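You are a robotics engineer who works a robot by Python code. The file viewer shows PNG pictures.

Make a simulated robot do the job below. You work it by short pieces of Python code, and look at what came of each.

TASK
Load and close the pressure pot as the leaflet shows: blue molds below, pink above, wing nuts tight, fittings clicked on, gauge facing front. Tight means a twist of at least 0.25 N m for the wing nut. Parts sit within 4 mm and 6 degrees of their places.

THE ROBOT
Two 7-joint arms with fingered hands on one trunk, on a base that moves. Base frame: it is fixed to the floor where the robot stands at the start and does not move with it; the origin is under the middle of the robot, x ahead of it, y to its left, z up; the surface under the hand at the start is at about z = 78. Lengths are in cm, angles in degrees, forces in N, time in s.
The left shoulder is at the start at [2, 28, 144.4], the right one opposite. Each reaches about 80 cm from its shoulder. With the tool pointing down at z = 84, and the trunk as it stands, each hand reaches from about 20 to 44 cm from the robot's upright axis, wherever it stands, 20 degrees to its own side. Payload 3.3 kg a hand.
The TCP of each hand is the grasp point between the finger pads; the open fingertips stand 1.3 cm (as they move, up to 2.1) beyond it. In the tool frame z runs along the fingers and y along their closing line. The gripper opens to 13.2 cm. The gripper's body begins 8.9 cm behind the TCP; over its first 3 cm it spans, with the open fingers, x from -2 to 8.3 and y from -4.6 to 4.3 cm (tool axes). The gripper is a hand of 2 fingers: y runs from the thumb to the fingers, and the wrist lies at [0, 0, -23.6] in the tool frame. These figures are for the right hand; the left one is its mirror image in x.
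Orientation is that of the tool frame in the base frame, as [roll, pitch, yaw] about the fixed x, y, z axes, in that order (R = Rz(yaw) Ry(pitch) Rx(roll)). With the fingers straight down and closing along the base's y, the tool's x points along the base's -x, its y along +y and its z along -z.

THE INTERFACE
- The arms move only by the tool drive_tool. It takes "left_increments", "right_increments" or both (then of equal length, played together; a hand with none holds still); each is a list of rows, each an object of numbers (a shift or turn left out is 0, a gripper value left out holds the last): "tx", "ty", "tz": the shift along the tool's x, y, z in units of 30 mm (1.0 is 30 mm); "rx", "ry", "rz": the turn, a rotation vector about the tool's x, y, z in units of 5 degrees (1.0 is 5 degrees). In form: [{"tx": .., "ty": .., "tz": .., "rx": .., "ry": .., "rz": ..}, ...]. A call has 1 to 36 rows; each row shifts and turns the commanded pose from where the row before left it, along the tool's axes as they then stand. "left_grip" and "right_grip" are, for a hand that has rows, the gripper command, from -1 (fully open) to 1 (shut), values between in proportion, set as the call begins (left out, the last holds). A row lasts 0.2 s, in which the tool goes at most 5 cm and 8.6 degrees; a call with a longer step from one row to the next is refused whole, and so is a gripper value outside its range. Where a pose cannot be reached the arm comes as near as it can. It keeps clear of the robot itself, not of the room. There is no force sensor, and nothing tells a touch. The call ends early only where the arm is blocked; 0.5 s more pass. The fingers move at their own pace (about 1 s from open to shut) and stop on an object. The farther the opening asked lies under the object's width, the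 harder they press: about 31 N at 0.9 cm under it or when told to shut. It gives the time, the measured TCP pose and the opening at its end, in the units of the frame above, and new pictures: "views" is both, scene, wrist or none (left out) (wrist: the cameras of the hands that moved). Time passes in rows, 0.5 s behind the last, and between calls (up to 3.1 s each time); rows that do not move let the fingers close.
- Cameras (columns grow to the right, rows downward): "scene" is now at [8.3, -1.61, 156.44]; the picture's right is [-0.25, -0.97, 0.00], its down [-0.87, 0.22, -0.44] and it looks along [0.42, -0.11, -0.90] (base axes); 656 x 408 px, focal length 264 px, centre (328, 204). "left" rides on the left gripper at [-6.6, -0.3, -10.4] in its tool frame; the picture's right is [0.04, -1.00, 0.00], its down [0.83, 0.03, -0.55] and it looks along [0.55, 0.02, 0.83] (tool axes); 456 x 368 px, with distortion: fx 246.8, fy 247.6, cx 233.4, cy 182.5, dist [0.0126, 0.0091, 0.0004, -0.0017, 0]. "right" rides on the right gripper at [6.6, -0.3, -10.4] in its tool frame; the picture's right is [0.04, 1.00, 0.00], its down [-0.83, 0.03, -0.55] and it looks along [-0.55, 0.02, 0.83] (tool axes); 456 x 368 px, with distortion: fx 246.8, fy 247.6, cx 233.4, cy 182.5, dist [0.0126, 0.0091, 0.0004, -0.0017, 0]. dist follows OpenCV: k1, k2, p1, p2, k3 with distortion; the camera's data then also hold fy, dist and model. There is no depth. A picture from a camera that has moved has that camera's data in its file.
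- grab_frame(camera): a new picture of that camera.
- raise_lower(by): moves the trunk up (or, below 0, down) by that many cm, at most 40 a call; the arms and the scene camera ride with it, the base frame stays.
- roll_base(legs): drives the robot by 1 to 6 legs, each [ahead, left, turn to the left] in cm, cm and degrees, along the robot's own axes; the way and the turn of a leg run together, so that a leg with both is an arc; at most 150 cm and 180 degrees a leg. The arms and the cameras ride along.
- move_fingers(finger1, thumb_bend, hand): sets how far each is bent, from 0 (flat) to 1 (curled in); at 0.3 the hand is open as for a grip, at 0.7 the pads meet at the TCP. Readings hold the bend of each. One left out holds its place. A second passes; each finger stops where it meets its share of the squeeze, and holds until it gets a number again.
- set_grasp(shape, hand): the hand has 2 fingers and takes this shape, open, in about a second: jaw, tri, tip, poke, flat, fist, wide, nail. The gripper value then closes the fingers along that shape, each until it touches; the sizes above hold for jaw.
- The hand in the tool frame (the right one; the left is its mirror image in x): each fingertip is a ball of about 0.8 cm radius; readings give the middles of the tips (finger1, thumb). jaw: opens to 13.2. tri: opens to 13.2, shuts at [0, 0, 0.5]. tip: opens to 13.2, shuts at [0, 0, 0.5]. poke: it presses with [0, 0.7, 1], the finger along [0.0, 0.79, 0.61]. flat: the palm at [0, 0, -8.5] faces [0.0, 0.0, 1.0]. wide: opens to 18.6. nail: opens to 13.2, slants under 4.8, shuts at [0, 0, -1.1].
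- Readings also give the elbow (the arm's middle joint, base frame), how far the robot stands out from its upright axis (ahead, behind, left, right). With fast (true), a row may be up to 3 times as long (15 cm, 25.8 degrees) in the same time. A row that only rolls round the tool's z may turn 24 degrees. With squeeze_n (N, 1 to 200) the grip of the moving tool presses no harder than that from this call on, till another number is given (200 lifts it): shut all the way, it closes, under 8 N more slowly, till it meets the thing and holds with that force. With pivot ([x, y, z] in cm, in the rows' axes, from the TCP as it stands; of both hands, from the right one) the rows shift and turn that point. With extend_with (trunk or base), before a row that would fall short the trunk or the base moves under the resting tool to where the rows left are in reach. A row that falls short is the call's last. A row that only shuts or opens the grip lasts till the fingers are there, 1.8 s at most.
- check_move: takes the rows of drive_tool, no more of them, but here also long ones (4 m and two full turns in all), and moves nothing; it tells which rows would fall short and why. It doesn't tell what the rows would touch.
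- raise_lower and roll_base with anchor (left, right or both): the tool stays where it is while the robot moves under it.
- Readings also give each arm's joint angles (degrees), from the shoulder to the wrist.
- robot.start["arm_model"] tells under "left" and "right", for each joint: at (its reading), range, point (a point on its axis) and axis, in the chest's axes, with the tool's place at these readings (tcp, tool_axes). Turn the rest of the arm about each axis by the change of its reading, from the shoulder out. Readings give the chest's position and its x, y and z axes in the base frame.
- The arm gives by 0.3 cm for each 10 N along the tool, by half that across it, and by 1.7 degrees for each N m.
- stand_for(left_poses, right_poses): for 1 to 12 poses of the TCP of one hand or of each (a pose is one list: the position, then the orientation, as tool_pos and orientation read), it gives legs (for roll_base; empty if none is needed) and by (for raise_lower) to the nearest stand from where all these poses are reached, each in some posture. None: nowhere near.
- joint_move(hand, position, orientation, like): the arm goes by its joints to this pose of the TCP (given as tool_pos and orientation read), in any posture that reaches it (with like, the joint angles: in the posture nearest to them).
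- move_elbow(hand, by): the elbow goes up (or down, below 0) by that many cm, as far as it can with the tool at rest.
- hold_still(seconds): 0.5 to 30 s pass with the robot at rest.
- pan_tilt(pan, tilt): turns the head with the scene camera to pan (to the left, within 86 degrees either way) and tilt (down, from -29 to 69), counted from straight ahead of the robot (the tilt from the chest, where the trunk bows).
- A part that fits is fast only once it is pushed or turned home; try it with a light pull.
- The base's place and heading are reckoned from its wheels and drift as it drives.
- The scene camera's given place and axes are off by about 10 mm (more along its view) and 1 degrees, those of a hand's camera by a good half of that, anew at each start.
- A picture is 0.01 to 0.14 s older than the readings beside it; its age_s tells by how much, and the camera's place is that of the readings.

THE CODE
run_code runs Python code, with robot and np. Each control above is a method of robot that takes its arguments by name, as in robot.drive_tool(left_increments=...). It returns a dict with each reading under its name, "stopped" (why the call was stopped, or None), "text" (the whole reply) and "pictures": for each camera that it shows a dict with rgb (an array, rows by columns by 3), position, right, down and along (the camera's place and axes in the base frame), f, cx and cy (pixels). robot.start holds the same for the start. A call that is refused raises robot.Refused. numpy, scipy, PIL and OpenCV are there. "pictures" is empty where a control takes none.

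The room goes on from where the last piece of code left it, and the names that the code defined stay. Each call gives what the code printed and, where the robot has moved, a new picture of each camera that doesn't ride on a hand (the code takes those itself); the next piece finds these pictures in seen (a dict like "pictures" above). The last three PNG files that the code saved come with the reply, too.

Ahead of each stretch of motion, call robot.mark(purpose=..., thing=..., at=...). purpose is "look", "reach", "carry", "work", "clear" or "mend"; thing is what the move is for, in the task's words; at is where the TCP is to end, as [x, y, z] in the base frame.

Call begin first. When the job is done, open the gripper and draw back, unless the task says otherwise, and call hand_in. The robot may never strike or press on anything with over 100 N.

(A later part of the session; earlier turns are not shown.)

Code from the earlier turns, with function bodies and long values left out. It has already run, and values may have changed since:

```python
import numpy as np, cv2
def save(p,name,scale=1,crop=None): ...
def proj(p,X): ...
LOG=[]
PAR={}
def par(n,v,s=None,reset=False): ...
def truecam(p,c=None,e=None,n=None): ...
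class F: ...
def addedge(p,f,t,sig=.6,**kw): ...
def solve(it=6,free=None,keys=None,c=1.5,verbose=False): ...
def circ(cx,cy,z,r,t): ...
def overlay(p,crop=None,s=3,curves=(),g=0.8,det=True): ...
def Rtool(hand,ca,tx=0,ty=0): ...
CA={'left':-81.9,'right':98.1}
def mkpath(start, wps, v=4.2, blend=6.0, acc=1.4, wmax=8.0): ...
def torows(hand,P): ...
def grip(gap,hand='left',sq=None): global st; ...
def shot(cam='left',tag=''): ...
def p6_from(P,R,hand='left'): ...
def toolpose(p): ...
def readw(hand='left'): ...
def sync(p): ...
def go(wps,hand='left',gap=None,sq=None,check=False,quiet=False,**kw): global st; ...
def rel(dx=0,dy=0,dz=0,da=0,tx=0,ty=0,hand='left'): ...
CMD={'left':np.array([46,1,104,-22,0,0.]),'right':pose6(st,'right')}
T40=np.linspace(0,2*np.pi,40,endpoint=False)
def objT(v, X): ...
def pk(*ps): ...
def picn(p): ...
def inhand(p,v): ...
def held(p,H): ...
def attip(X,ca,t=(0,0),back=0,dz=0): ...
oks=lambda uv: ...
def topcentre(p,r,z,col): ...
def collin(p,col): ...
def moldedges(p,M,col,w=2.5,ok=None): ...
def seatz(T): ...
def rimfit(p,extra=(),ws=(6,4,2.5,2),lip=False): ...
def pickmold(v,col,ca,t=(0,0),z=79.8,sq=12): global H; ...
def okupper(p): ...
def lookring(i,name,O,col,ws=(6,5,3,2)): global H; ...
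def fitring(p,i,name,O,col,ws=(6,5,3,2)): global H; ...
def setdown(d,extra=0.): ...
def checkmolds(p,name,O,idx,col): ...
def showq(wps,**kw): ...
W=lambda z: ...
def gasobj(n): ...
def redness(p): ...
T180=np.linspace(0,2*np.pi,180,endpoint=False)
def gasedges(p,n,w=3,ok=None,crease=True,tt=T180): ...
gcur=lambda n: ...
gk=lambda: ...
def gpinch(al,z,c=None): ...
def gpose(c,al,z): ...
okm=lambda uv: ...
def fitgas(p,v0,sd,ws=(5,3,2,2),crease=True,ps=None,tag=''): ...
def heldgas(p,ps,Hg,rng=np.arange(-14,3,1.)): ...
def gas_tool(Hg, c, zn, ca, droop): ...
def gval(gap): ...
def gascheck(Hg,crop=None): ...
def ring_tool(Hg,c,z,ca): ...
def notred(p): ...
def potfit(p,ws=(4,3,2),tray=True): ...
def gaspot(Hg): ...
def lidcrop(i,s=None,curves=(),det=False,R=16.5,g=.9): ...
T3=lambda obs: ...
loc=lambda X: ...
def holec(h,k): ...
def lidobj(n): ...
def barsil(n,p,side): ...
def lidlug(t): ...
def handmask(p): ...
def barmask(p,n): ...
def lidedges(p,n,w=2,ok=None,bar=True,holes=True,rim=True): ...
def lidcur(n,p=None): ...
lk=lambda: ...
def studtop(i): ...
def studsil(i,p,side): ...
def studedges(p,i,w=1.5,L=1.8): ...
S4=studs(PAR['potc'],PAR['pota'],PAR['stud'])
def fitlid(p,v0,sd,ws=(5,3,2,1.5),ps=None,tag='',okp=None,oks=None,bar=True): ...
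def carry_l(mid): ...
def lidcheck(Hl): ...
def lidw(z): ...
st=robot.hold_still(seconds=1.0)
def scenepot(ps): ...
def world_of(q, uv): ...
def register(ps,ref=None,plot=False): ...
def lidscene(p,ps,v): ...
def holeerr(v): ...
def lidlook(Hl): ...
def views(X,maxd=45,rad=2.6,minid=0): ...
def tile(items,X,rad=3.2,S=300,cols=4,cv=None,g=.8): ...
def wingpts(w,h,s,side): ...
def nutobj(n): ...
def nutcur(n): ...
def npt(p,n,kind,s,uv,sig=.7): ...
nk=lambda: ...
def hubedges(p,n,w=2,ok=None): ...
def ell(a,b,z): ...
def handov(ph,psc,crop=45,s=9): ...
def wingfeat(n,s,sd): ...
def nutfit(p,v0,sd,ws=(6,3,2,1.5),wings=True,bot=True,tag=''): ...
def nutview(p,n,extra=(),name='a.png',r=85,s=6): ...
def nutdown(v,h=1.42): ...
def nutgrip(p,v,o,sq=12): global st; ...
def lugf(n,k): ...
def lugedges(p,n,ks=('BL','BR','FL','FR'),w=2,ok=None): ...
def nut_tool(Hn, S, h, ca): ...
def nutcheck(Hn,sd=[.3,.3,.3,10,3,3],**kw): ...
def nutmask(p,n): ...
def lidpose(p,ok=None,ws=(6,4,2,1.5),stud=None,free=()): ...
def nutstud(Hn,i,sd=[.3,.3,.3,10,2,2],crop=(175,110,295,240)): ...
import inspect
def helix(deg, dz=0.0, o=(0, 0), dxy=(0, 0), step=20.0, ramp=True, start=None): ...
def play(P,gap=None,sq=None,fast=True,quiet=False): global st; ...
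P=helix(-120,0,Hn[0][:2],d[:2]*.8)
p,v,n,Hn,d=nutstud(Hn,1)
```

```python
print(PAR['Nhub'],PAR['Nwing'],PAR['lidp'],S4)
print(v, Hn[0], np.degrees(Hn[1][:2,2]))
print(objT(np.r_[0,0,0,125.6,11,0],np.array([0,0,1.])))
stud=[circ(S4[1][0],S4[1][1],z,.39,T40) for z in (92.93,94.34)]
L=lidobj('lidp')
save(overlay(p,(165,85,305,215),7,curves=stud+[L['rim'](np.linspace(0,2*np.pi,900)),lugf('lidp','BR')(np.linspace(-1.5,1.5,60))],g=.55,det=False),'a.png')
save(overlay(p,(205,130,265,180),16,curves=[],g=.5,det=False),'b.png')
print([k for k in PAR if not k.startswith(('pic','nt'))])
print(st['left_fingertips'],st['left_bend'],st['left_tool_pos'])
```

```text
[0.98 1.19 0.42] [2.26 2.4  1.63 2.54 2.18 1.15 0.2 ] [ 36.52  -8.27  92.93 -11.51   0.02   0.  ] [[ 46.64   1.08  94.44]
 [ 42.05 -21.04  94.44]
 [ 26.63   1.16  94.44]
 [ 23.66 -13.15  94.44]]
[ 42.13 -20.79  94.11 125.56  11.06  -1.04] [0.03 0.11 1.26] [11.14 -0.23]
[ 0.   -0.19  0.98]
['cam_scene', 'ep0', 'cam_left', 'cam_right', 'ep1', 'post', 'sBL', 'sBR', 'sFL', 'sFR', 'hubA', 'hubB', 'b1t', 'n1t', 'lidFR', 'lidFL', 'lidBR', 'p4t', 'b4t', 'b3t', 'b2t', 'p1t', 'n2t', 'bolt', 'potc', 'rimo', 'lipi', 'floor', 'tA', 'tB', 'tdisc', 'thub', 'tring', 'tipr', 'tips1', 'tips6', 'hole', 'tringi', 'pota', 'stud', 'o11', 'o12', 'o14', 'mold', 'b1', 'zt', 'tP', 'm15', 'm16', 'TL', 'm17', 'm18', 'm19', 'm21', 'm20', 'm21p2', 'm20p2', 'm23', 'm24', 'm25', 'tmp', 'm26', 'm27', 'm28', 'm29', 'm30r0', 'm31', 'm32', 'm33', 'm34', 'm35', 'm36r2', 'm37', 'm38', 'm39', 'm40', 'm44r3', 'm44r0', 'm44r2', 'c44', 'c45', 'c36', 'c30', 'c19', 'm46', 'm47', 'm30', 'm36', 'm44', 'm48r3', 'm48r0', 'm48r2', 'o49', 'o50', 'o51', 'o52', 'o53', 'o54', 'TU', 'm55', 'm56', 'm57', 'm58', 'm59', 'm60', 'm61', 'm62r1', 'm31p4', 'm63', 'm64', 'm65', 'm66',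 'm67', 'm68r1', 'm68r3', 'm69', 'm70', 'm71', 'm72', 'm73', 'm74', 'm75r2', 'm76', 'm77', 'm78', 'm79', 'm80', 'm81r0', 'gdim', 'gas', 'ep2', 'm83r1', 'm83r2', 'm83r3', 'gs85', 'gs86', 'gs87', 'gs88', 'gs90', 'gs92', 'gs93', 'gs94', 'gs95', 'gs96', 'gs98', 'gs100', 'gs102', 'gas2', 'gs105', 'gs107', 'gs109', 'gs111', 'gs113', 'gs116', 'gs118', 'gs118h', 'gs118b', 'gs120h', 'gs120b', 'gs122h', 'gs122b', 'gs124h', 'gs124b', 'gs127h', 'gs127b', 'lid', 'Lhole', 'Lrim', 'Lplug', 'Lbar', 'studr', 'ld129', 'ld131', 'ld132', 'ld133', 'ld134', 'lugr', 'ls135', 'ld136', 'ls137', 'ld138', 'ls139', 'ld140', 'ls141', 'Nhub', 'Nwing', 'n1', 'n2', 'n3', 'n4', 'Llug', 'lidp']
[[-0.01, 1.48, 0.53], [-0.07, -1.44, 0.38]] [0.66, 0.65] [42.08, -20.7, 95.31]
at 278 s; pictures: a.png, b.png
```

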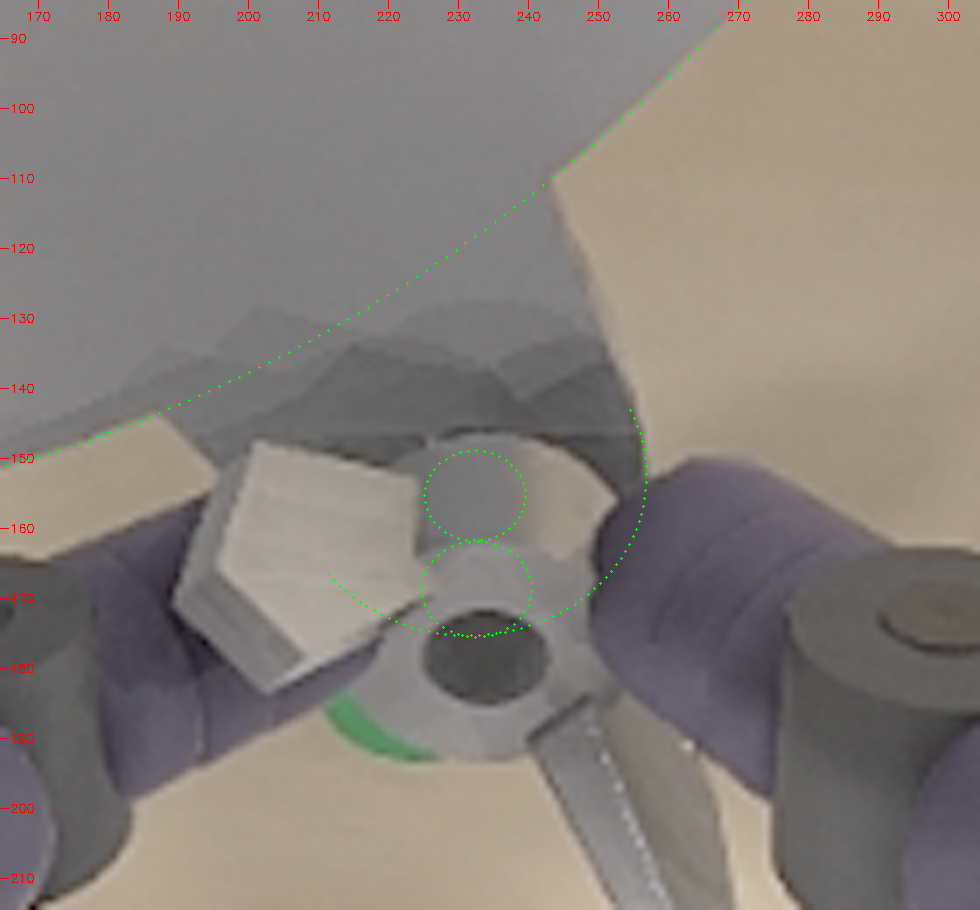

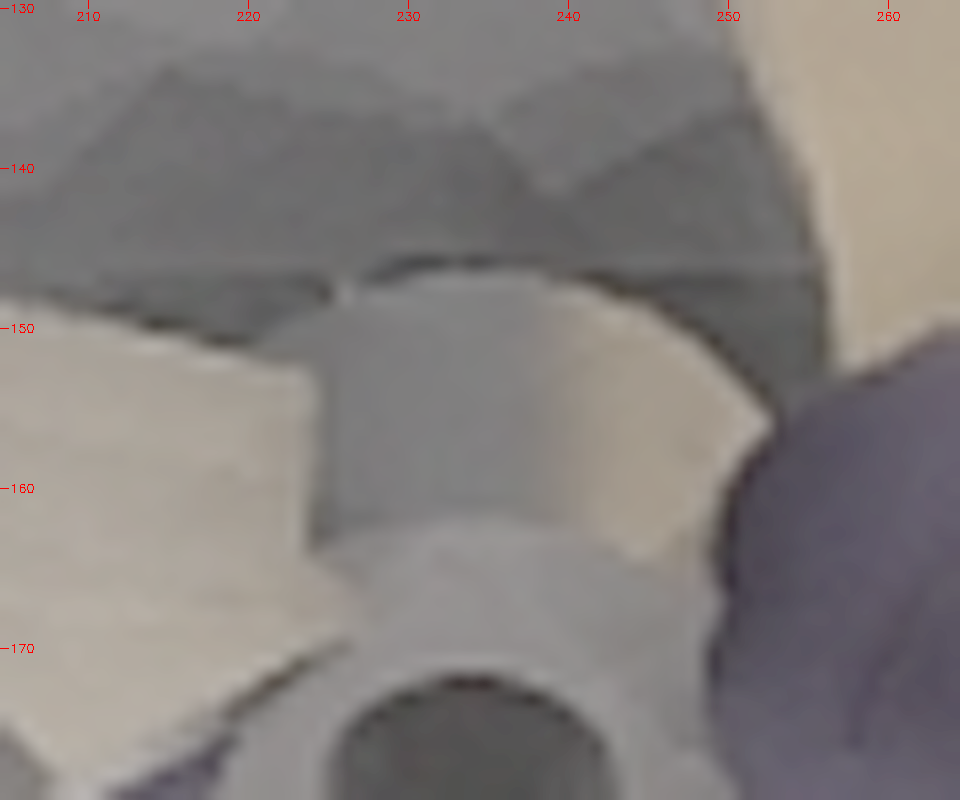

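```python
sync(p)
go([(rel(0.0,0.15),.3)])
p,v,n,Hn,d=nutstud(Hn,1)
```

```text
sync: seen-cmd [ 0.11  0.11 -0.12 -0.    0.27 -0.08]  read-cmd [-0.06  0.1  -0.18  0.14  0.28  0.01]
t=278.7 left [ 42.29 -20.76  95.46  85.1   -0.11  -0.09] gap 1.53 tips [[-0.01, 1.48, 0.53], [-0.07, -1.44, 0.38]] q [82.5, 41.8, -119.7, 99.8, -56.4, -11.6, 42.9] elbow [54.67, -9.7, 137.43] chest z 142.02 
   rows 1 read-cmd [ 0.04 -0.22  0.09  0.25  0.02  0.18]
stud-nut [-0.07 -0.23  0.21] tilt [9.93 0.14] yaw 124.9 in hand [0.07 0.09 1.27] wing angle 139.6 pic [ 0.05 -0.16 -0.12  0.02  0.02  0.04]
at 279 s; pictures: scene, a.png
```

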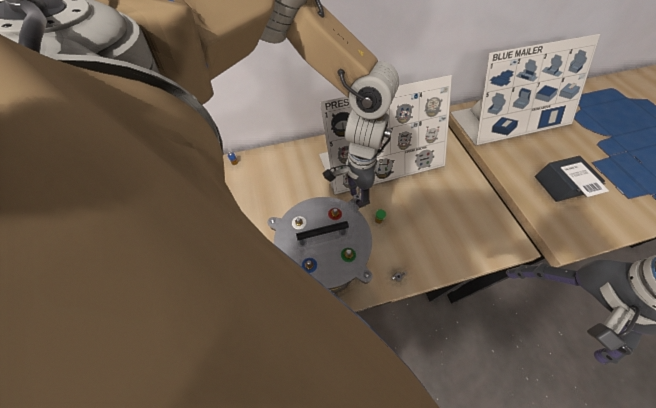

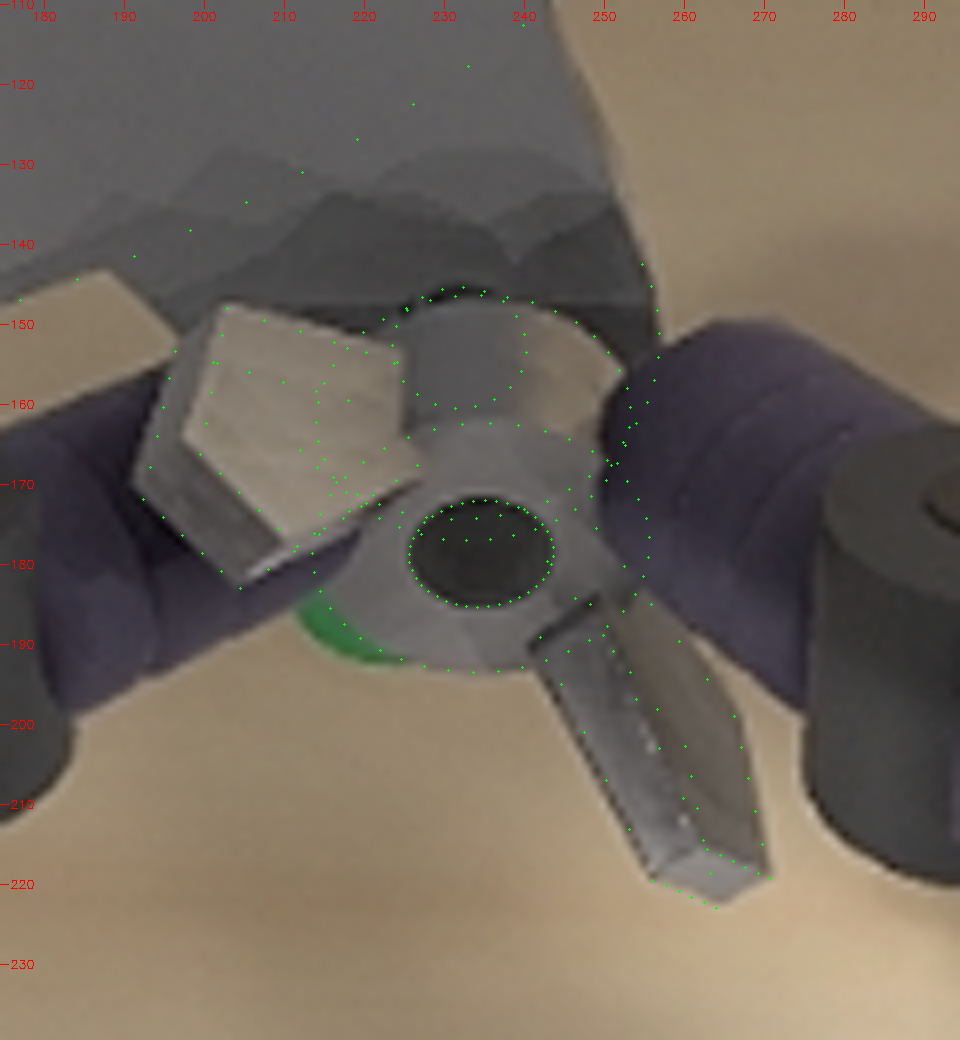

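```python
ids=[q['id'] for q in LOG[-9:]]; print(ids,[q.get('cam') for q in LOG[-9:]])
for q in LOG[-9:]:
    try:
        P_,R_=toolpose(q); nn=[k for k in PAR if k.startswith('nt%d'%q['id'])]
        print(q['id'],p6_from(P_,R_),PAR[picn(q)],[ (k,PAR[k]) for k in nn[-1:]])
    except Exception as e: print(q['id'],e)
def shift(a,b,box):
    x0,y0,x1,y1=box; A=cv2.cvtColor(a['rgb'],cv2.COLOR_RGB2GRAY).astype(np.float32); B=cv2.cvtColor(b['rgb'],cv2.COLOR_RGB2GRAY).astype(np.float32)
    W=np.array([[1,0,x0],[0,1,y0]],np.float32); cc,W=cv2.findTransformECC(A[y0:y1,x0:x1],B,W,cv2.MOTION_TRANSLATION,(3,80,1e-5),None,3); return W[:,2]-[x0,y0]
a,b=LOG[-2],LOG[-1]
for nm,box in dict(lugcorner=(225,90,275,125),plug=(140,0,240,60),bore=(222,168,246,189),leaf=(340,70,440,160),knuck=(280,163,322,200),knuckL=(135,162,180,185)).items(): print(nm,shift(a,b,box))
```

```text
[144, 145, 146, 147, 148, 149, 150, 151, 152] ['left', 'left', 'left', 'left', 'left', 'left', 'left', 'left', 'left']
144 [ 53.81 -11.    79.51  24.39  -0.18  -0.13] [0. 0. 0. 0. 0. 0.] [('nt144', array([ 53.75, -11.04,  78.1 ,  69.  ,   0.  ,  -0.  ]))]
145 [ 53.8  -10.99  79.51  24.4   -0.18  -0.14] [0. 0. 0. 0. 0. 0.] [('nt145', array([ 53.63, -11.01,  78.13,  68.07,   0.37,  -0.61]))]
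146 [ 53.97 -10.93  83.47  24.27  -0.08  -0.15] [0. 0. 0. 0. 0. 0.] [('nt146', array([ 53.78, -10.94,  82.04,  67.55,   1.23,  -1.43]))]
147 [ 41.89 -21.07  97.96 204.99   0.23   0.07] [ 0.08 -0.02 -0.01 -0.01  0.01 -0.01] [('nt147b', array([  42.08,  -21.03,   96.62, -113.34,   -2.44,    1.96]))]
148 [ 41.95 -21.05  96.03 204.84  -0.29  -0.16] [ 0.13 -0.07  0.02 -0.   -0.01 -0.01] [('nt148b', array([  42.14,  -21.03,   94.71, -113.7 ,   -3.26,    1.74]))]
149 [ 41.73 -21.04  95.48 204.89  -0.39  -0.2 ] [ 0.11 -0.13 -0.04 -0.   -0.01  0.02] [('nt149b', array([  41.91,  -21.07,   94.2 , -113.22,   -3.3 ,    1.91]))]
150 [ 41.73 -21.04  95.49 204.89  -0.4   -0.2 ] [ 0.11 -0.13 -0.04 -0.   -0.01  0.02] [('nt150b', array([  41.92,  -21.06,   94.19, -113.14,   -3.13,    1.89]))]
151 [ 42.23 -20.77  95.37  84.88  -0.13  -0.27] [-0.03 -0.09 -0.06  0.01  0.02 -0.01] [('nt151b', array([ 42.13, -20.79,  94.11, 125.56,  11.06,  -1.04]))]
152 [ 42.22 -20.74  95.5   84.88  -0.09  -0.21] [ 0.05 -0.16 -0.12  0.02  0.02  0.04] [('nt152b', array([ 42.12, -20.8 ,  94.23, 124.94,   9.93,   0.14]))]
lugcorner [ 0.3  -0.25]
plug [1.13 0.38]
bore [0.73 0.13]
leaf [-0.4   0.08]
knuck [ 0.06 -0.1 ]
knuckL [0.45 0.1 ]
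at 279 s; pictures: none, as the robot has not moved
```

```python
print(CMD['left'],st['time_s'])
go([(rel(0.0,0.15,-0.15),.3)])
p,v,n,Hn,d=nutstud(Hn,1)
print(p6_from(*toolpose(p)),v)
a,b=LOG[-2],LOG[-1]
for nm,box in dict(lugcorner=(225,90,275,125),plug=(140,0,240,60),bore=(222,168,246,189),leaf=(340,70,440,160),knuck=(280,163,322,200),knuckL=(135,162,180,185)).items(): print(nm,shift(a,b,box))
```

```text
[ 42.23 -20.62  95.37  84.88  -0.13  -0.27] 278.7
t=279.2 left [ 42.22 -20.71  95.43  85.1   -0.11  -0.09] gap 1.69 tips [[-0.01, 1.48, 0.53], [-0.01, -1.47, 0.31]] q [82.2, 41.9, -119.8, 99.9, -56.2, -11.9, 42.9] elbow [54.61, -9.7, 137.49] chest z 142.02 
   rows 1 read-cmd [-0.03 -0.32  0.21  0.25  0.02  0.18]
stud-nut [-0.06 -0.27  0.35] tilt [4.32 1.4 ] yaw 125.5 in hand [0.18 0.09 1.25] wing angle 139.4 pic [-0.   -0.14 -0.02  0.02  0.03  0.01]
[ 42.21 -20.59  95.34  84.91  -0.1   -0.22] [ 42.11 -20.76  94.09 125.48   4.32   1.4 ]
lugcorner [0.61 4.07]
plug [0.45 4.89]
bore [0.37 0.16]
leaf [0.48 2.16]
knuck [2.27 0.26]
knuckL [-1.02  0.29]
at 279 s; pictures: scene, a.png
```

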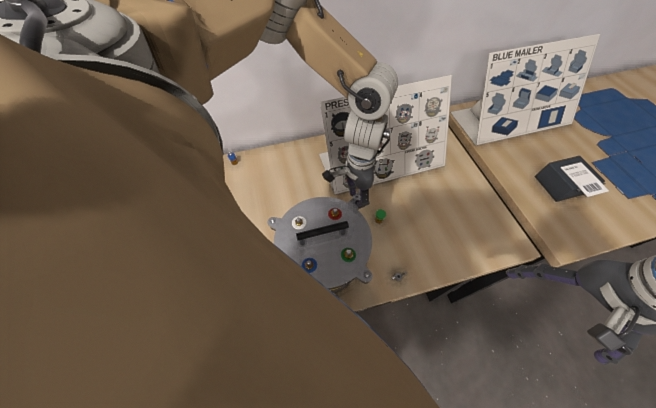

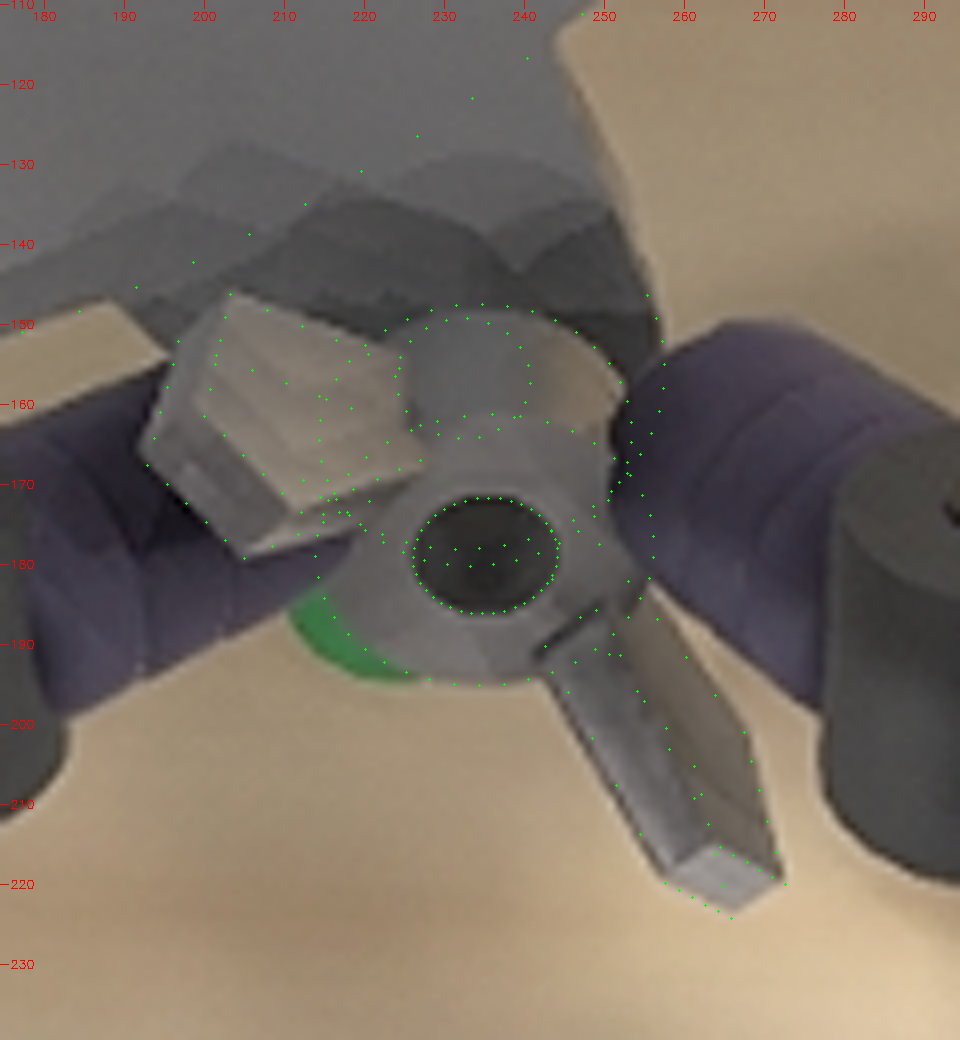

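```python
sync(p); P_,R_=toolpose(p); o=R_.T@(S4[1]-P_); print('stud in hand',o)
play(helix(-90,-0.3,o[:2],step=15))
p,v,n,Hn,d=nutstud(Hn,1)
print(p6_from(*toolpose(p)),v,CMD['left'],st['left_joint angles'],st['left_fingertips'])
```

```text
sync: seen-cmd [-0.02 -0.12  0.12  0.02  0.03  0.06]  read-cmd [-0.03 -0.32  0.21  0.25  0.02  0.18]
stud in hand [0.46 0.12 0.9 ]
rows 7 t 1.8 stopped None gap 1.55 q7 -47.3 read-cmd [-0.05 -0.09 -0.02 -0.08 -0.02  0.03]
stud-nut [-0.19 -0.01  0.8 ] tilt [ 1.24 -1.79] yaw 35.4 in hand [0.31 0.12 1.34] wing angle 139.6 pic [-0.03 -0.11  0.11 -0.02 -0.01  0.06]
[ 42.53 -21.17  94.98  -4.99  -0.07  -0.25] [ 42.24 -21.03  93.64  35.42   1.24  -1.79] [ 42.49 -21.2   95.04  -5.09  -0.1   -0.22] [83.9, 40.9, -122.6, 98.6, -54.3, -10.1, -47.3] [[-0.01, 1.48, 0.53], [-0.02, -1.42, 0.33]]
at 281 s; pictures: scene, a.png
```

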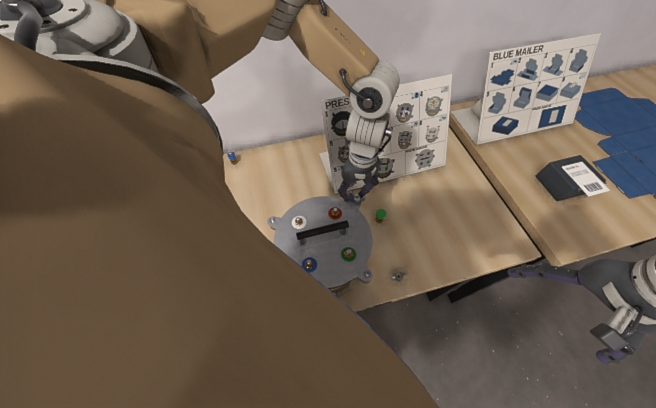

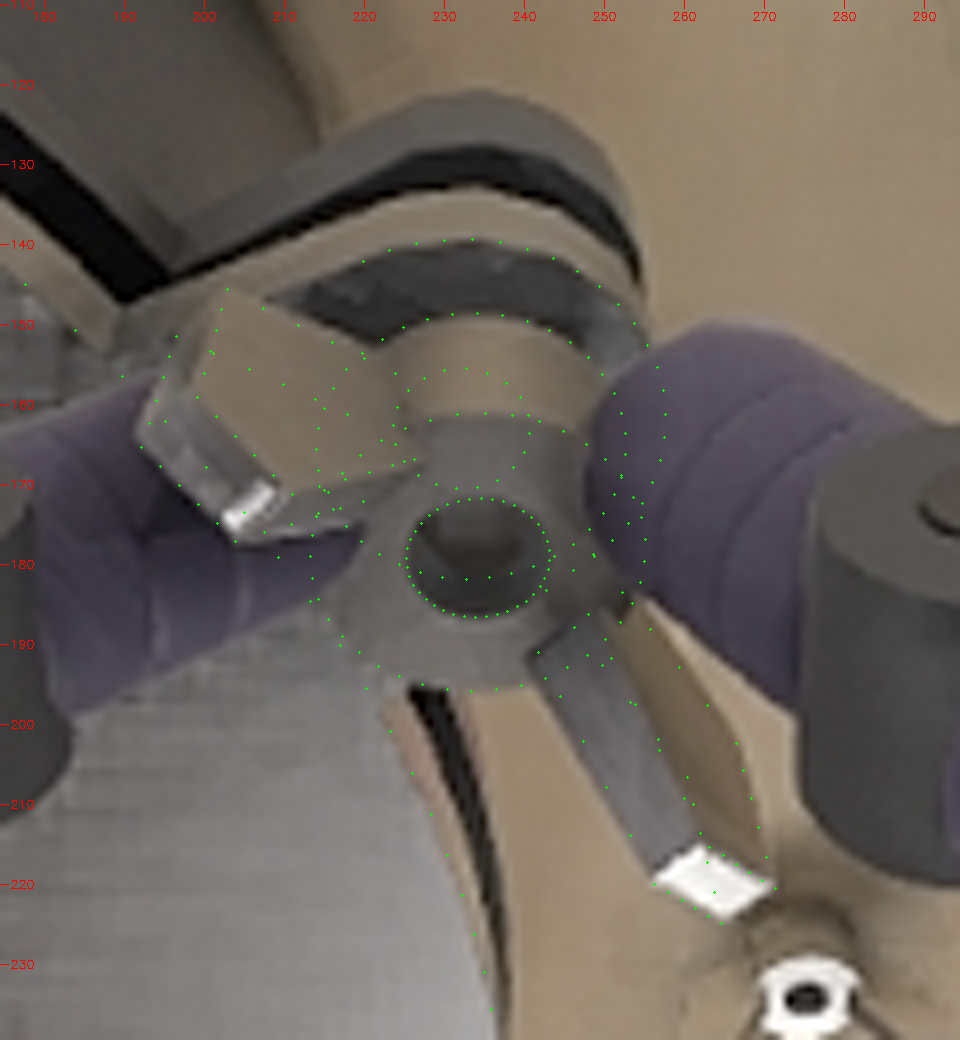

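```python
from PIL import Image
def stack(k=8):
    return np.mean([robot.grab_frame(camera='left')['pictures']['left']['rgb'].astype(float) for _ in range(k)],0)
A=stack()
def enh(A,box,s=20,lo=None,hi=None):
    x0,y0,x1,y1=box; B=A[y0:y1,x0:x1]; lo=B.min() if lo is None else lo; hi=np.percentile(B,97) if hi is None else hi
    return cv2.resize(np.clip((B-lo)/(hi-lo)*255,0,255).astype(np.uint8),None,fx=s,fy=s,interpolation=cv2.INTER_CUBIC)
box=(214,160,254,198); I=enh(A,box,22)
J=I.copy(); q=truecam(p)
for X,c in [(circ(*S4[1],.29,T40),(0,255,0)),(circ(S4[1][0],S4[1][1],94.34,.39,T40),(255,0,0))]:
    for u in proj(q,X): cv2.circle(J,(int((u[0]-box[0]+.5)*22),int((u[1]-box[1]+.5)*22)),2,c,-1)
Image.fromarray(np.hstack([I,J])).save('a.png')
print(PAR['Lhole'],PAR['studr'],PAR['Llug'],st['time_s'])
```

```text
[ 13.81  55.02 148.01   0.46] [0.29 0.38] [1.37] 281.0
at 281 s; pictures: a.png
```

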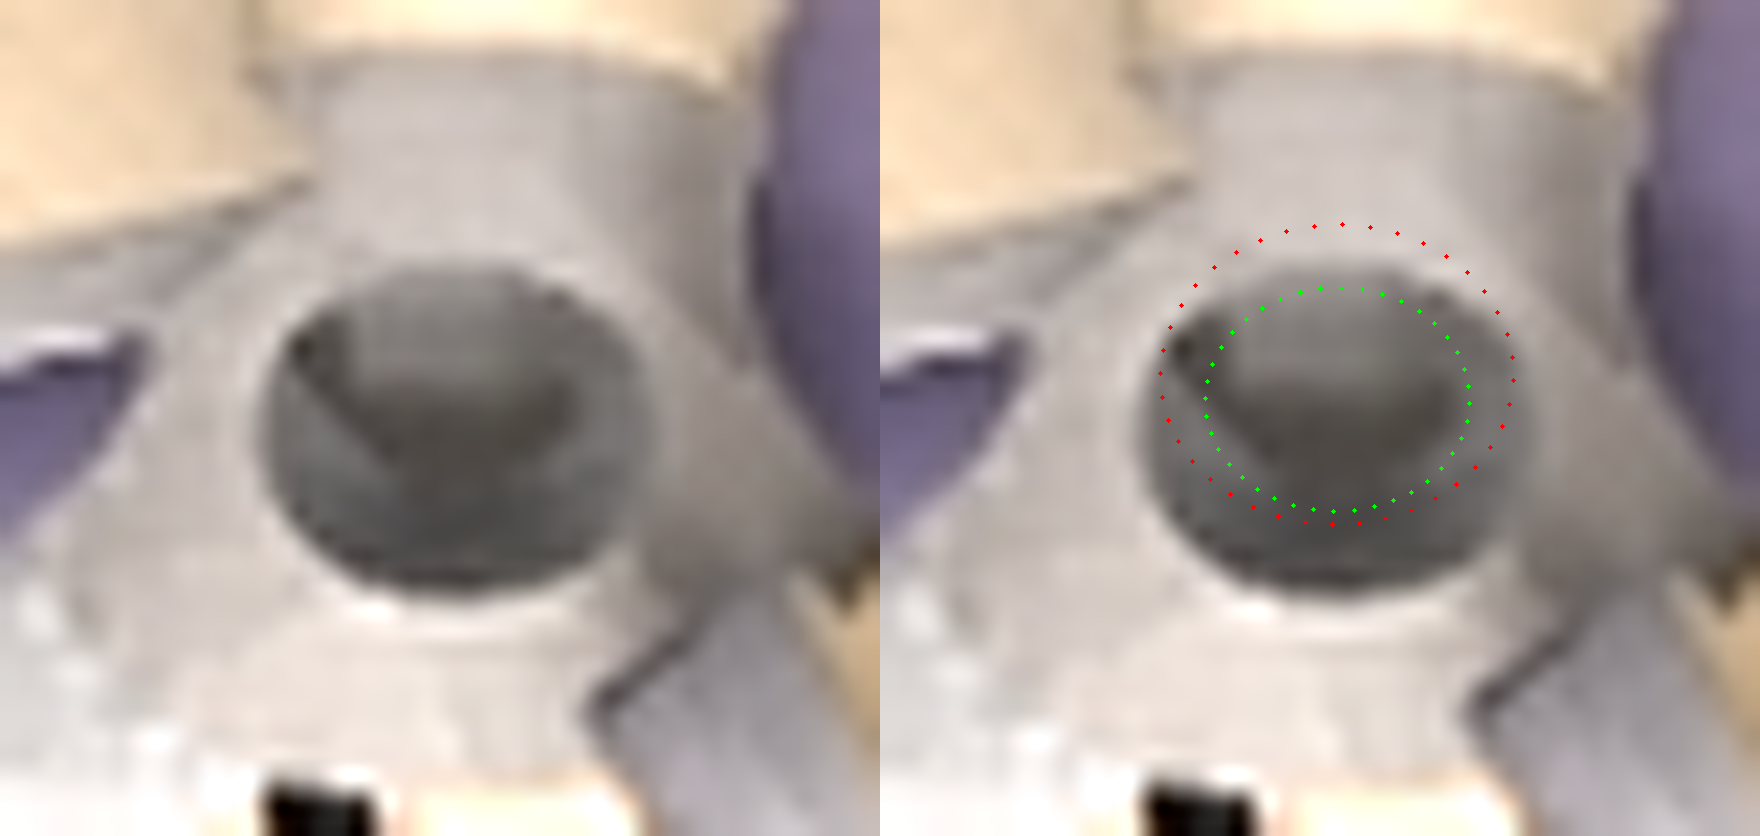

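```python
PRI_Nhub=PAR['Nhub'].copy(); PRI_Nwing=PAR['Nwing'].copy()
PAR['Nhub']=PRI_Nhub*1.018; PAR['Nwing']=PRI_Nwing*1.018
for q in LOG[-6:]:
    nn=[k for k in PAR if k.startswith('nt%d'%q['id'])]; v0=PAR[nn[-1]].copy(); c=truecam(q)['position']; v0[:3]=c+(v0[:3]-c)*1.018
    v1,n1_=nutfit(q,v0,[.3,.3,.3,5,2,2],ws=(2,1.5),tag='c')
    r=(v1[:3]-c); k=((S4[1][:2]-c[:2])@r[:2])/(r[:2]@r[:2]); vz=c+k*r
    print(q['id'],'free',v1,'d',S4[1]-v1[:3],'| on axis z %.2f scale %.3f'%(vz[2],k),'tcp z %.2f'%toolpose(q)[0][2],'in hand',toolpose(q)[1].T@(vz-toolpose(q)[0]))
```

```text
149 free [  42.02  -21.02   94.   -113.07   -2.89    1.76] d [ 0.03 -0.02  0.44] | on axis z 93.96 scale 1.003 tcp z 95.48 in hand [0.29 0.09 1.52]
150 free [  42.02  -21.01   93.99 -113.     -2.76    1.73] d [ 0.03 -0.03  0.45] | on axis z 93.97 scale 1.002 tcp z 95.49 in hand [0.3  0.09 1.52]
151 free [ 42.12 -20.92  93.9  126.14  10.26  -1.64] d [-0.08 -0.12  0.54] | on axis z 93.67 scale 1.020 tcp z 95.37 in hand [0.28 0.1  1.69]
152 free [ 42.11 -20.91  94.04 125.25   9.41  -0.06] d [-0.06 -0.12  0.39] | on axis z 93.82 scale 1.021 tcp z 95.50 in hand [0.31 0.1  1.69]
153 free [ 42.11 -20.88  93.89 125.58   4.07   1.17] d [-0.06 -0.16  0.55] | on axis z 93.60 scale 1.026 tcp z 95.34 in hand [0.46 0.09 1.73]
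154 free [ 42.11 -21.02  93.42  35.74   0.8   -1.19] d [-0.06 -0.02  1.01] | on axis z 93.32 scale 1.009 tcp z 94.98 in hand [0.5  0.11 1.65]
at 281 s; pictures: none, as the robot has not moved
```

```python
def nutlook(Hn,i,sd=[.3,.3,.3,10,2,2],v0=None,crop=(175,110,295,240),name='a.png'):
    p=shot(); v,n=nutfit(p,held(p,Hn) if v0 is None else v0,sd,ws=(4,3,2,1.5)); H2=inhand(p,v); lidpose(p,ok=nutmask(p,n))
    v,n=nutfit(p,held(p,H2),sd,ws=(2,1.5,1.5),tag='b'); H2=inhand(p,v); c=truecam(p)['position']; r=v[:3]-c
    k=((S4[i][:2]-c[:2])@r[:2])/(r[:2]@r[:2]); vz=c+k*r; P_,R_=toolpose(p)
    print('nut',v,'off',(v[:2]-S4[i][:2]),'| on axis: above lid %.2f (size: %.2f)'%(vz[2]-92.93,v[2]-92.93),'| tcp',p6_from(P_,R_),'in hand',H2[0],'wing %.1f'%np.degrees(np.arctan2(H2[1][1,0],H2[1][0,0])))
    kk=('BL','BR','FL','FR')[i]
    save(overlay(p,crop,8,curves=nutcur(n)+[lugf('lidp',kk)(np.linspace(-1.5,1.5,24)),lidobj('lidp')['rim'](T180)],g=.8,det=False),name); return p,v,n,H2
Hn=inhand(p,PAR['nt154c'])
sync(p); P_,R_=toolpose(p); o=R_.T@(S4[1]-P_); print('stud in hand',o)
play(helix(-112,-0.25,o[:2],step=19))
p,v,n,Hn=nutlook(Hn,1); print(st['left_fingertips'])
```

```text
sync: seen-cmd [ 0.04  0.03 -0.06  0.11  0.02 -0.03]  read-cmd [-0.05 -0.09 -0.02 -0.08 -0.02  0.03]
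stud in hand [0.49 0.09 0.54]
rows 7 t 1.7 stopped None gap 1.5 q7 -155.6 read-cmd [ 0.02  0.06  0.28  0.22  0.07 -0.2 ]
nut [ 42.07 -21.14  93.49 -78.58  -2.64  -0.92] off [ 0.02 -0.11] | on axis: above lid 0.42 (size: 0.56) | tcp [  41.72  -21.42   94.87 -116.72   -0.14   -0.6 ] in hand [0.4  0.17 1.38] wing 141.8
[[0.01, 1.41, 0.39], [0.0, -1.22, 0.42]]
at 283 s; pictures: scene, a.png
```

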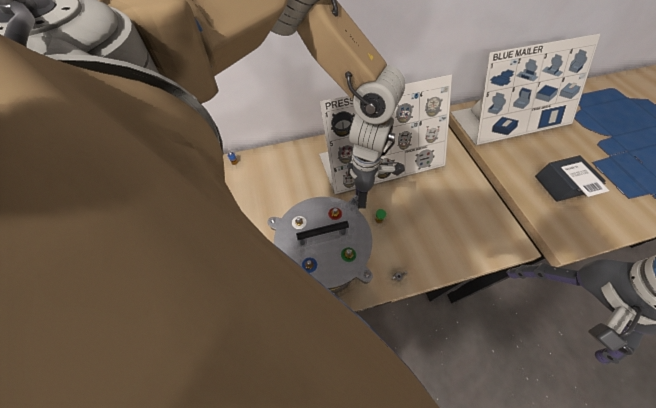

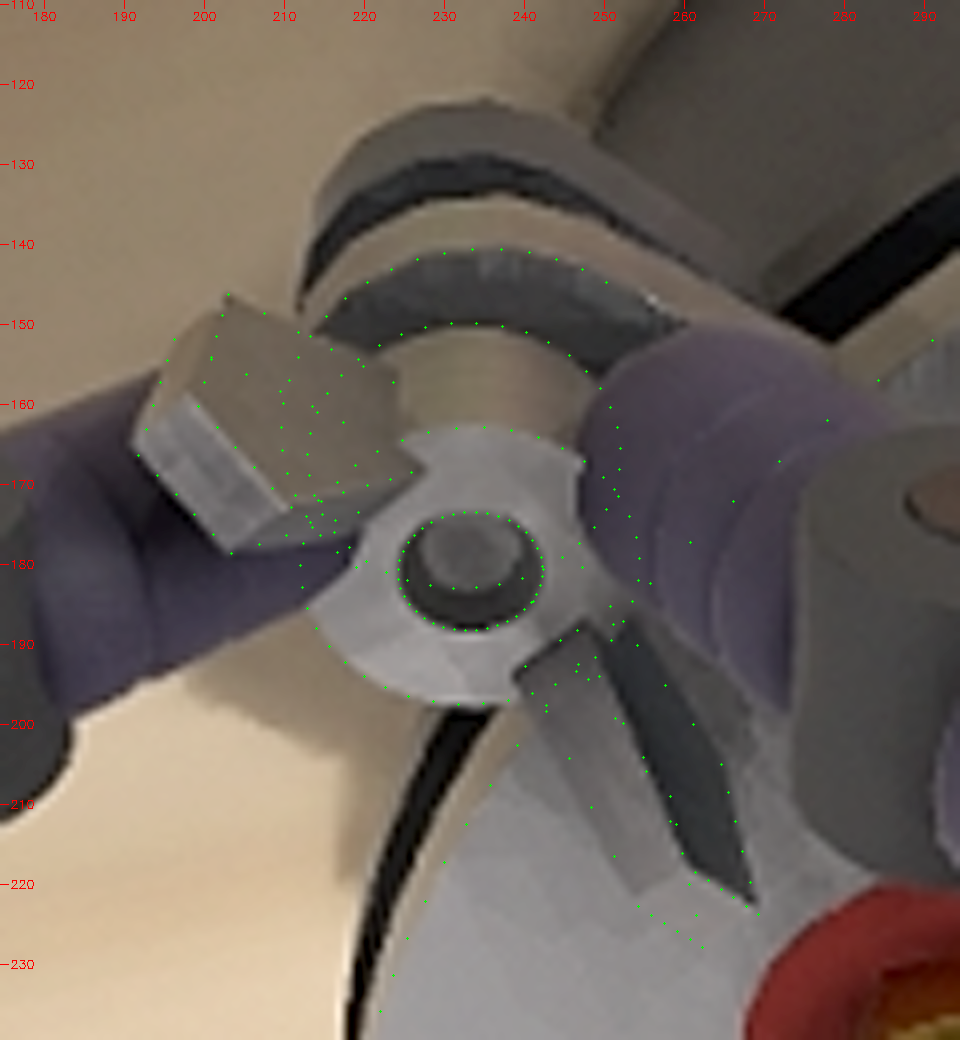

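```python
def unwind(U,xyz,gap=6.,step=23.):
    c0=CMD['left'].copy(); n=int(np.ceil(U/step+1.1)); w=np.ones(n); w[0]=.35; w[-1]=.55; s=np.r_[0,np.cumsum(w)/w.sum()]; P=[]
    for k,f in enumerate(s):
        g=np.clip((k-1)/4,0,1); c=c0.copy(); c[3]+=U*f; c[:3]+=(np.array(xyz)-c0[:3])*g; c[4:]*=1-g; P.append(c)
    play(np.array(P),gap=gap)
print(CMD['left'])
robot.mark(purpose='work',thing='wing nut',at=[42.05,-21.04,94.85])
v_prev=v.copy()
unwind(258,[S4[1][0],S4[1][1],94.87])
p,v,n,Hn=nutlook(Hn,1,v0=v_prev,sd=[.3,.3,.3,20,2,2],crop=(165,100,305,240)); print(st['left_fingertips'])
```

```text
[  41.74  -21.44   94.73 -116.99   -0.07   -0.25]
rows 13 t 3.0 stopped None gap 5.94 q7 90.2 read-cmd [-0.18 -0.07  0.23  0.32  0.27  0.17]
nut [ 42.06 -20.96  93.45 -76.18   2.24   0.36] off [0.01 0.08] | on axis: above lid 0.44 (size: 0.52) | tcp [ 41.93 -21.    95.   141.3    0.15   0.23] in hand [ 0.08 -0.11  1.55] wing 37.5
[[-0.07, 3.77, 0.48], [-0.04, -3.79, 0.58]]
at 286 s; pictures: scene, a.png
```

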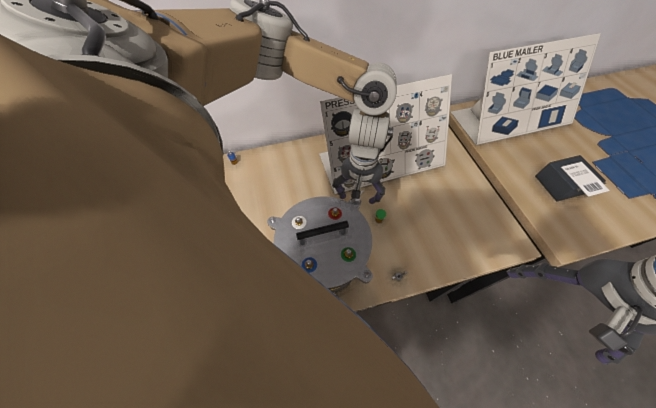

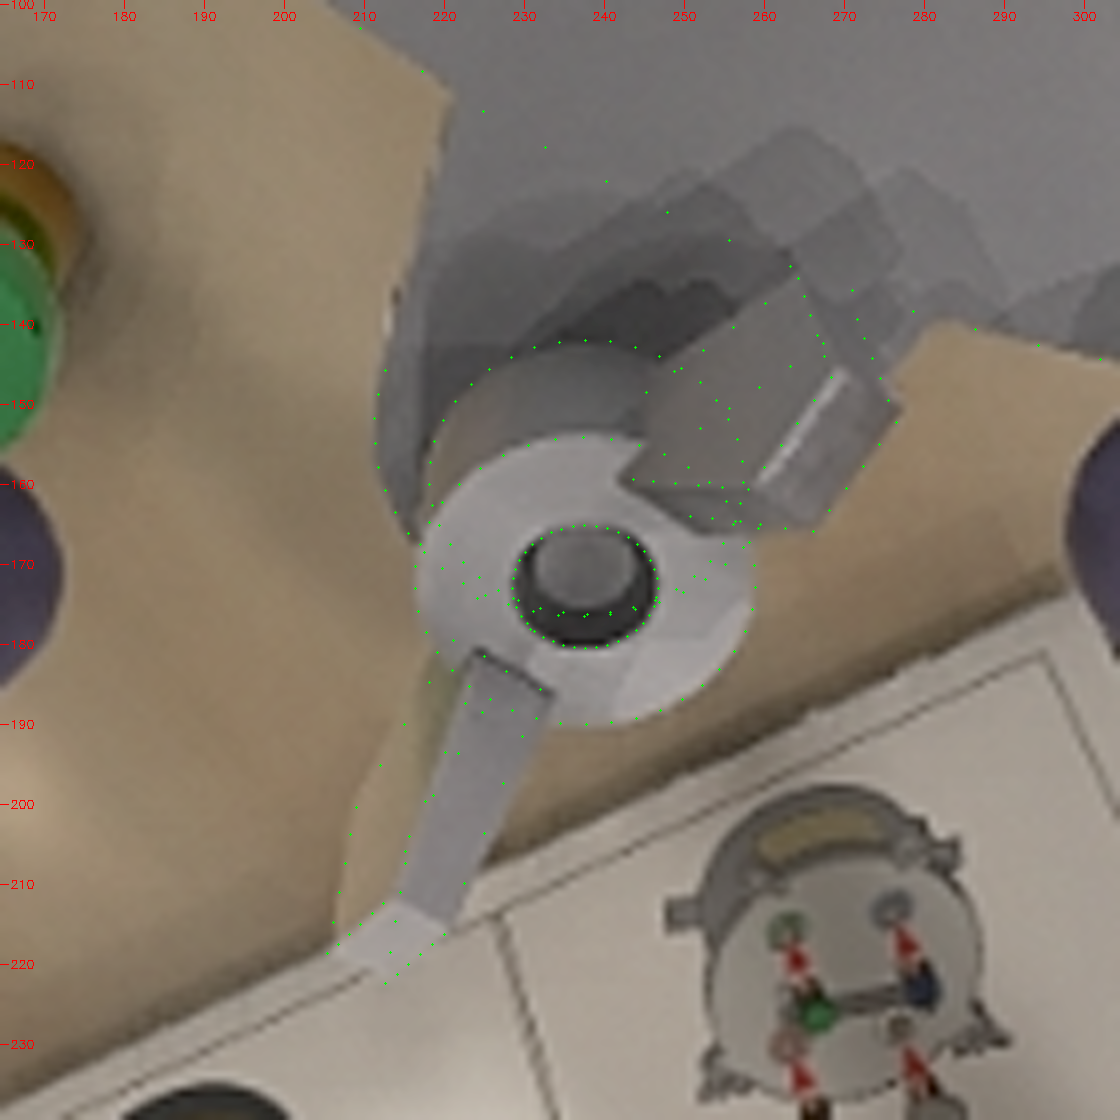

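```python
def stub(p,n):
    # height of the stud's flat end over the nut's foot, from the same picture
    m=n+'s'; v=PAR[n]; par(m,[S4[0][2]-92.93-max(v[2]-93.0,0)],[.5],reset=True)
    f=F(m+'f',[m,n],lambda t,h,v:objT(v,circ(0,0,h[0],.29,t)))
    q=truecam(p); X=f(T40); far=((X-X.mean(0))[:,:2]@(v[:2]-q['position'][:2]))>.1*np.linalg.norm(v[:2]-q['position'][:2])
    for w in (3,2,1.5):
        addedge(p,f,T40[far],w=w,thr=6,pol=-1,sig=.5); solve(3,free=[m],keys=[k for k in pk(p) if k[1].startswith(m)])
    return PAR[m][0],f(T40)
def stroke(deg,dz,sq=10,step=23.,dxy=(0,0),hold=2):
    P=helix(-deg,dz,(0,0),dxy,step=step); P=np.r_[[P[0]]*hold,P]; play(P,gap=0,sq=sq)
h,c=stub(p,n); print('stud reaches',h,'-> foot above lid',1.51-h)
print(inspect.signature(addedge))
stroke(260,-.18)
p,v,n,Hn=nutlook(Hn,1,sd=[.3,.3,.3,20,2,2]); print(st['left_fingertips']); h,c=stub(p,n); print('stud reaches',h,'-> foot above lid',1.51-h)
```

```text
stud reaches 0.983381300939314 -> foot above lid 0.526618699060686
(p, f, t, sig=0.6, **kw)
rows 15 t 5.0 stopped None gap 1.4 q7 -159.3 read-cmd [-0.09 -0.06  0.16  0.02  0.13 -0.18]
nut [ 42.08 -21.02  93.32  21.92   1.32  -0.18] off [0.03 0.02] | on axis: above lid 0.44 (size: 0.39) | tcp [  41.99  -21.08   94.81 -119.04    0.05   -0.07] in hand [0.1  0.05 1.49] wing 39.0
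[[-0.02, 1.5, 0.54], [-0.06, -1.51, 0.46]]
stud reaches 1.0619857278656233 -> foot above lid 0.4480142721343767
at 291 s; pictures: scene, a.png
```

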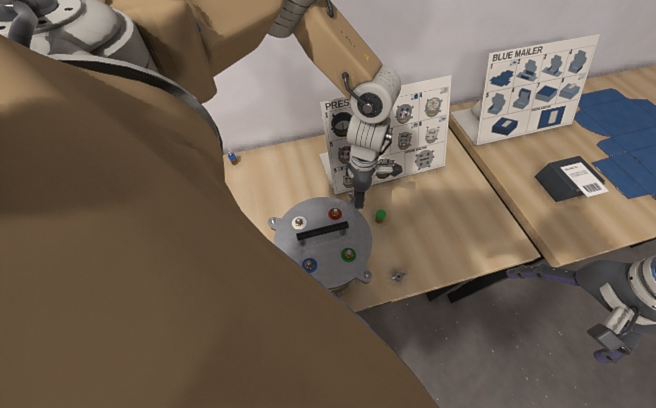

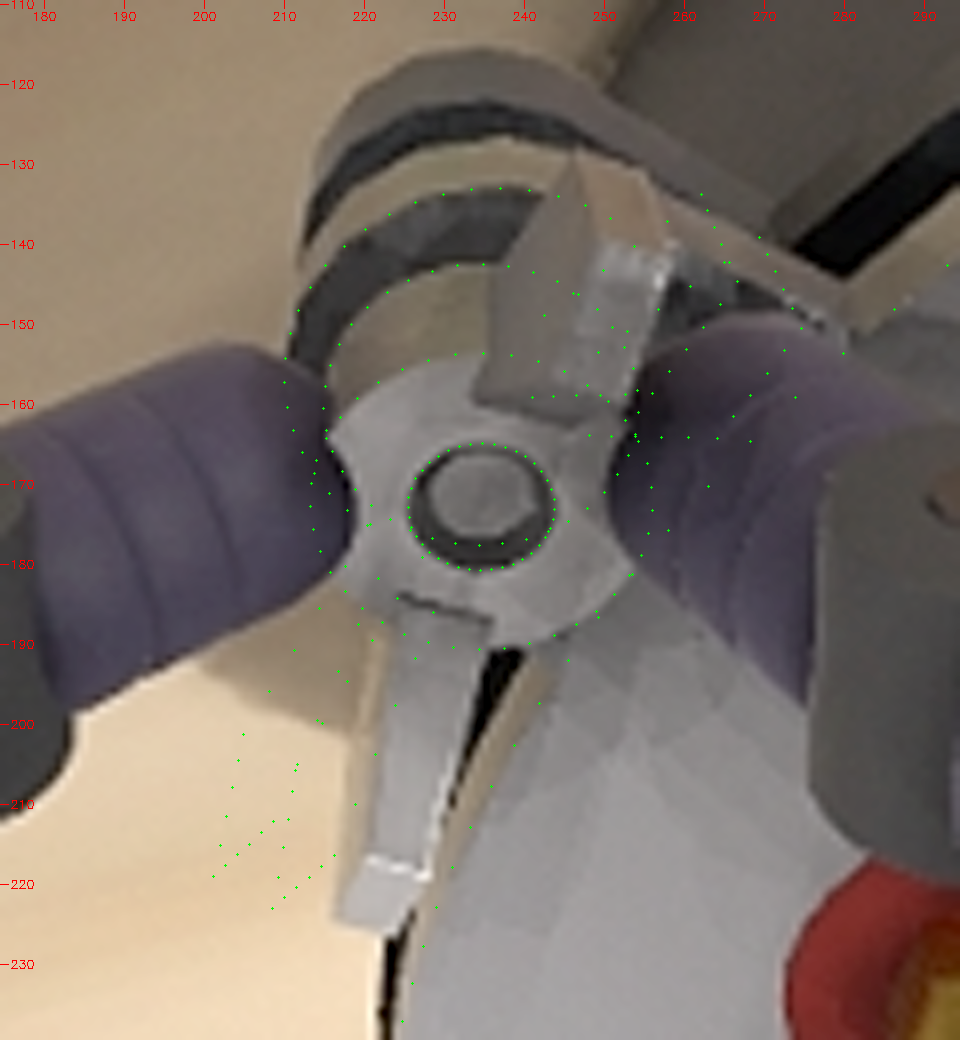

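```python
from scipy.ndimage import map_coordinates, gaussian_filter
def yawscan(p,v,lo=-90,hi=90):
    G=p['rgb'].astype(float); G=gaussian_filter(G,(.7,.7,0)); gy,gx=np.gradient(G,axis=(0,1)); q=truecam(p); best=[]
    segs=[]
    for s in(-1,1):
        Wa,Wb=wingpts(PAR['Nwing'],PAR['Nhub'],s,1),wingpts(PAR['Nwing'],PAR['Nhub'],s,-1)
        for W in (Wa,Wb):
            for k in (2,3): segs.append((W[k],W[k+1]))
        for k in (2,3,4): segs.append((Wa[k],Wb[k]))
    X=np.array([np.linspace(a,b,7)[1:-1] for a,b in segs]); Ls=np.array([np.linalg.norm(a-b) for a,b in segs])
    for dy in np.arange(lo,hi,1.5):
        w=v.copy(); w[3]+=dy; U=proj(q,objT(w,X.reshape(-1,3))).reshape(len(segs),5,2); t=U[:,-1]-U[:,0]; l=np.linalg.norm(t,axis=1)+1e-6; nr=np.c_[-t[:,1],t[:,0]]/l[:,None]
        g=np.stack([map_coordinates(gx[...,c],[U[...,1],U[...,0]],order=1)*nr[:,:1]+map_coordinates(gy[...,c],[U[...,1],U[...,0]],order=1)*nr[:,1:] for c in range(3)],-1)
        best.append(((np.sqrt(np.linalg.norm(g.mean(1),axis=-1))*l).sum()/l.sum(),w[3]))
    best.sort(reverse=True); return best[0][1],best[0][0],next((b for b in best if abs((b[1]-best[0][1]+90)%180-90)>12),None)
print(wingpts(PAR['Nwing'],PAR['Nhub'],1,1))
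for q in LOG[-4:]:
    w=PAR[[k for k in PAR if k.startswith('nt%d'%q['id']) and not k.endswith('s')][-1]]; print(q['id'],w[3],yawscan(q,w))
```

```text
[[0.9  0.2  0.4 ]
 [2.22 0.2  1.18]
 [2.3  0.2  2.44]
 [1.65 0.2  2.58]
 [0.75 0.2  1.21]]
154 35.74382817622008 (np.float64(35.74382817622008), np.float64(4.586149766394381), (np.float64(2.8274626073347573), np.float64(68.74382817622008)))
155 -78.58317860822255 (np.float64(-78.58317860822255), np.float64(3.818858840929878), (np.float64(2.984319511982057), np.float64(-134.08317860822257)))
156 -76.17917983838993 (np.float64(-76.17917983838993), np.float64(2.920491629713213), (np.float64(2.5266955907898296), np.float64(-14.679179838389928)))
157 21.920934163789685 (np.float64(39.92093416378968), np.float64(3.244325878589734), (np.float64(2.6793360012618104), np.float64(-30.579065836210315)))
at 291 s; pictures: none, as the robot has not moved
```

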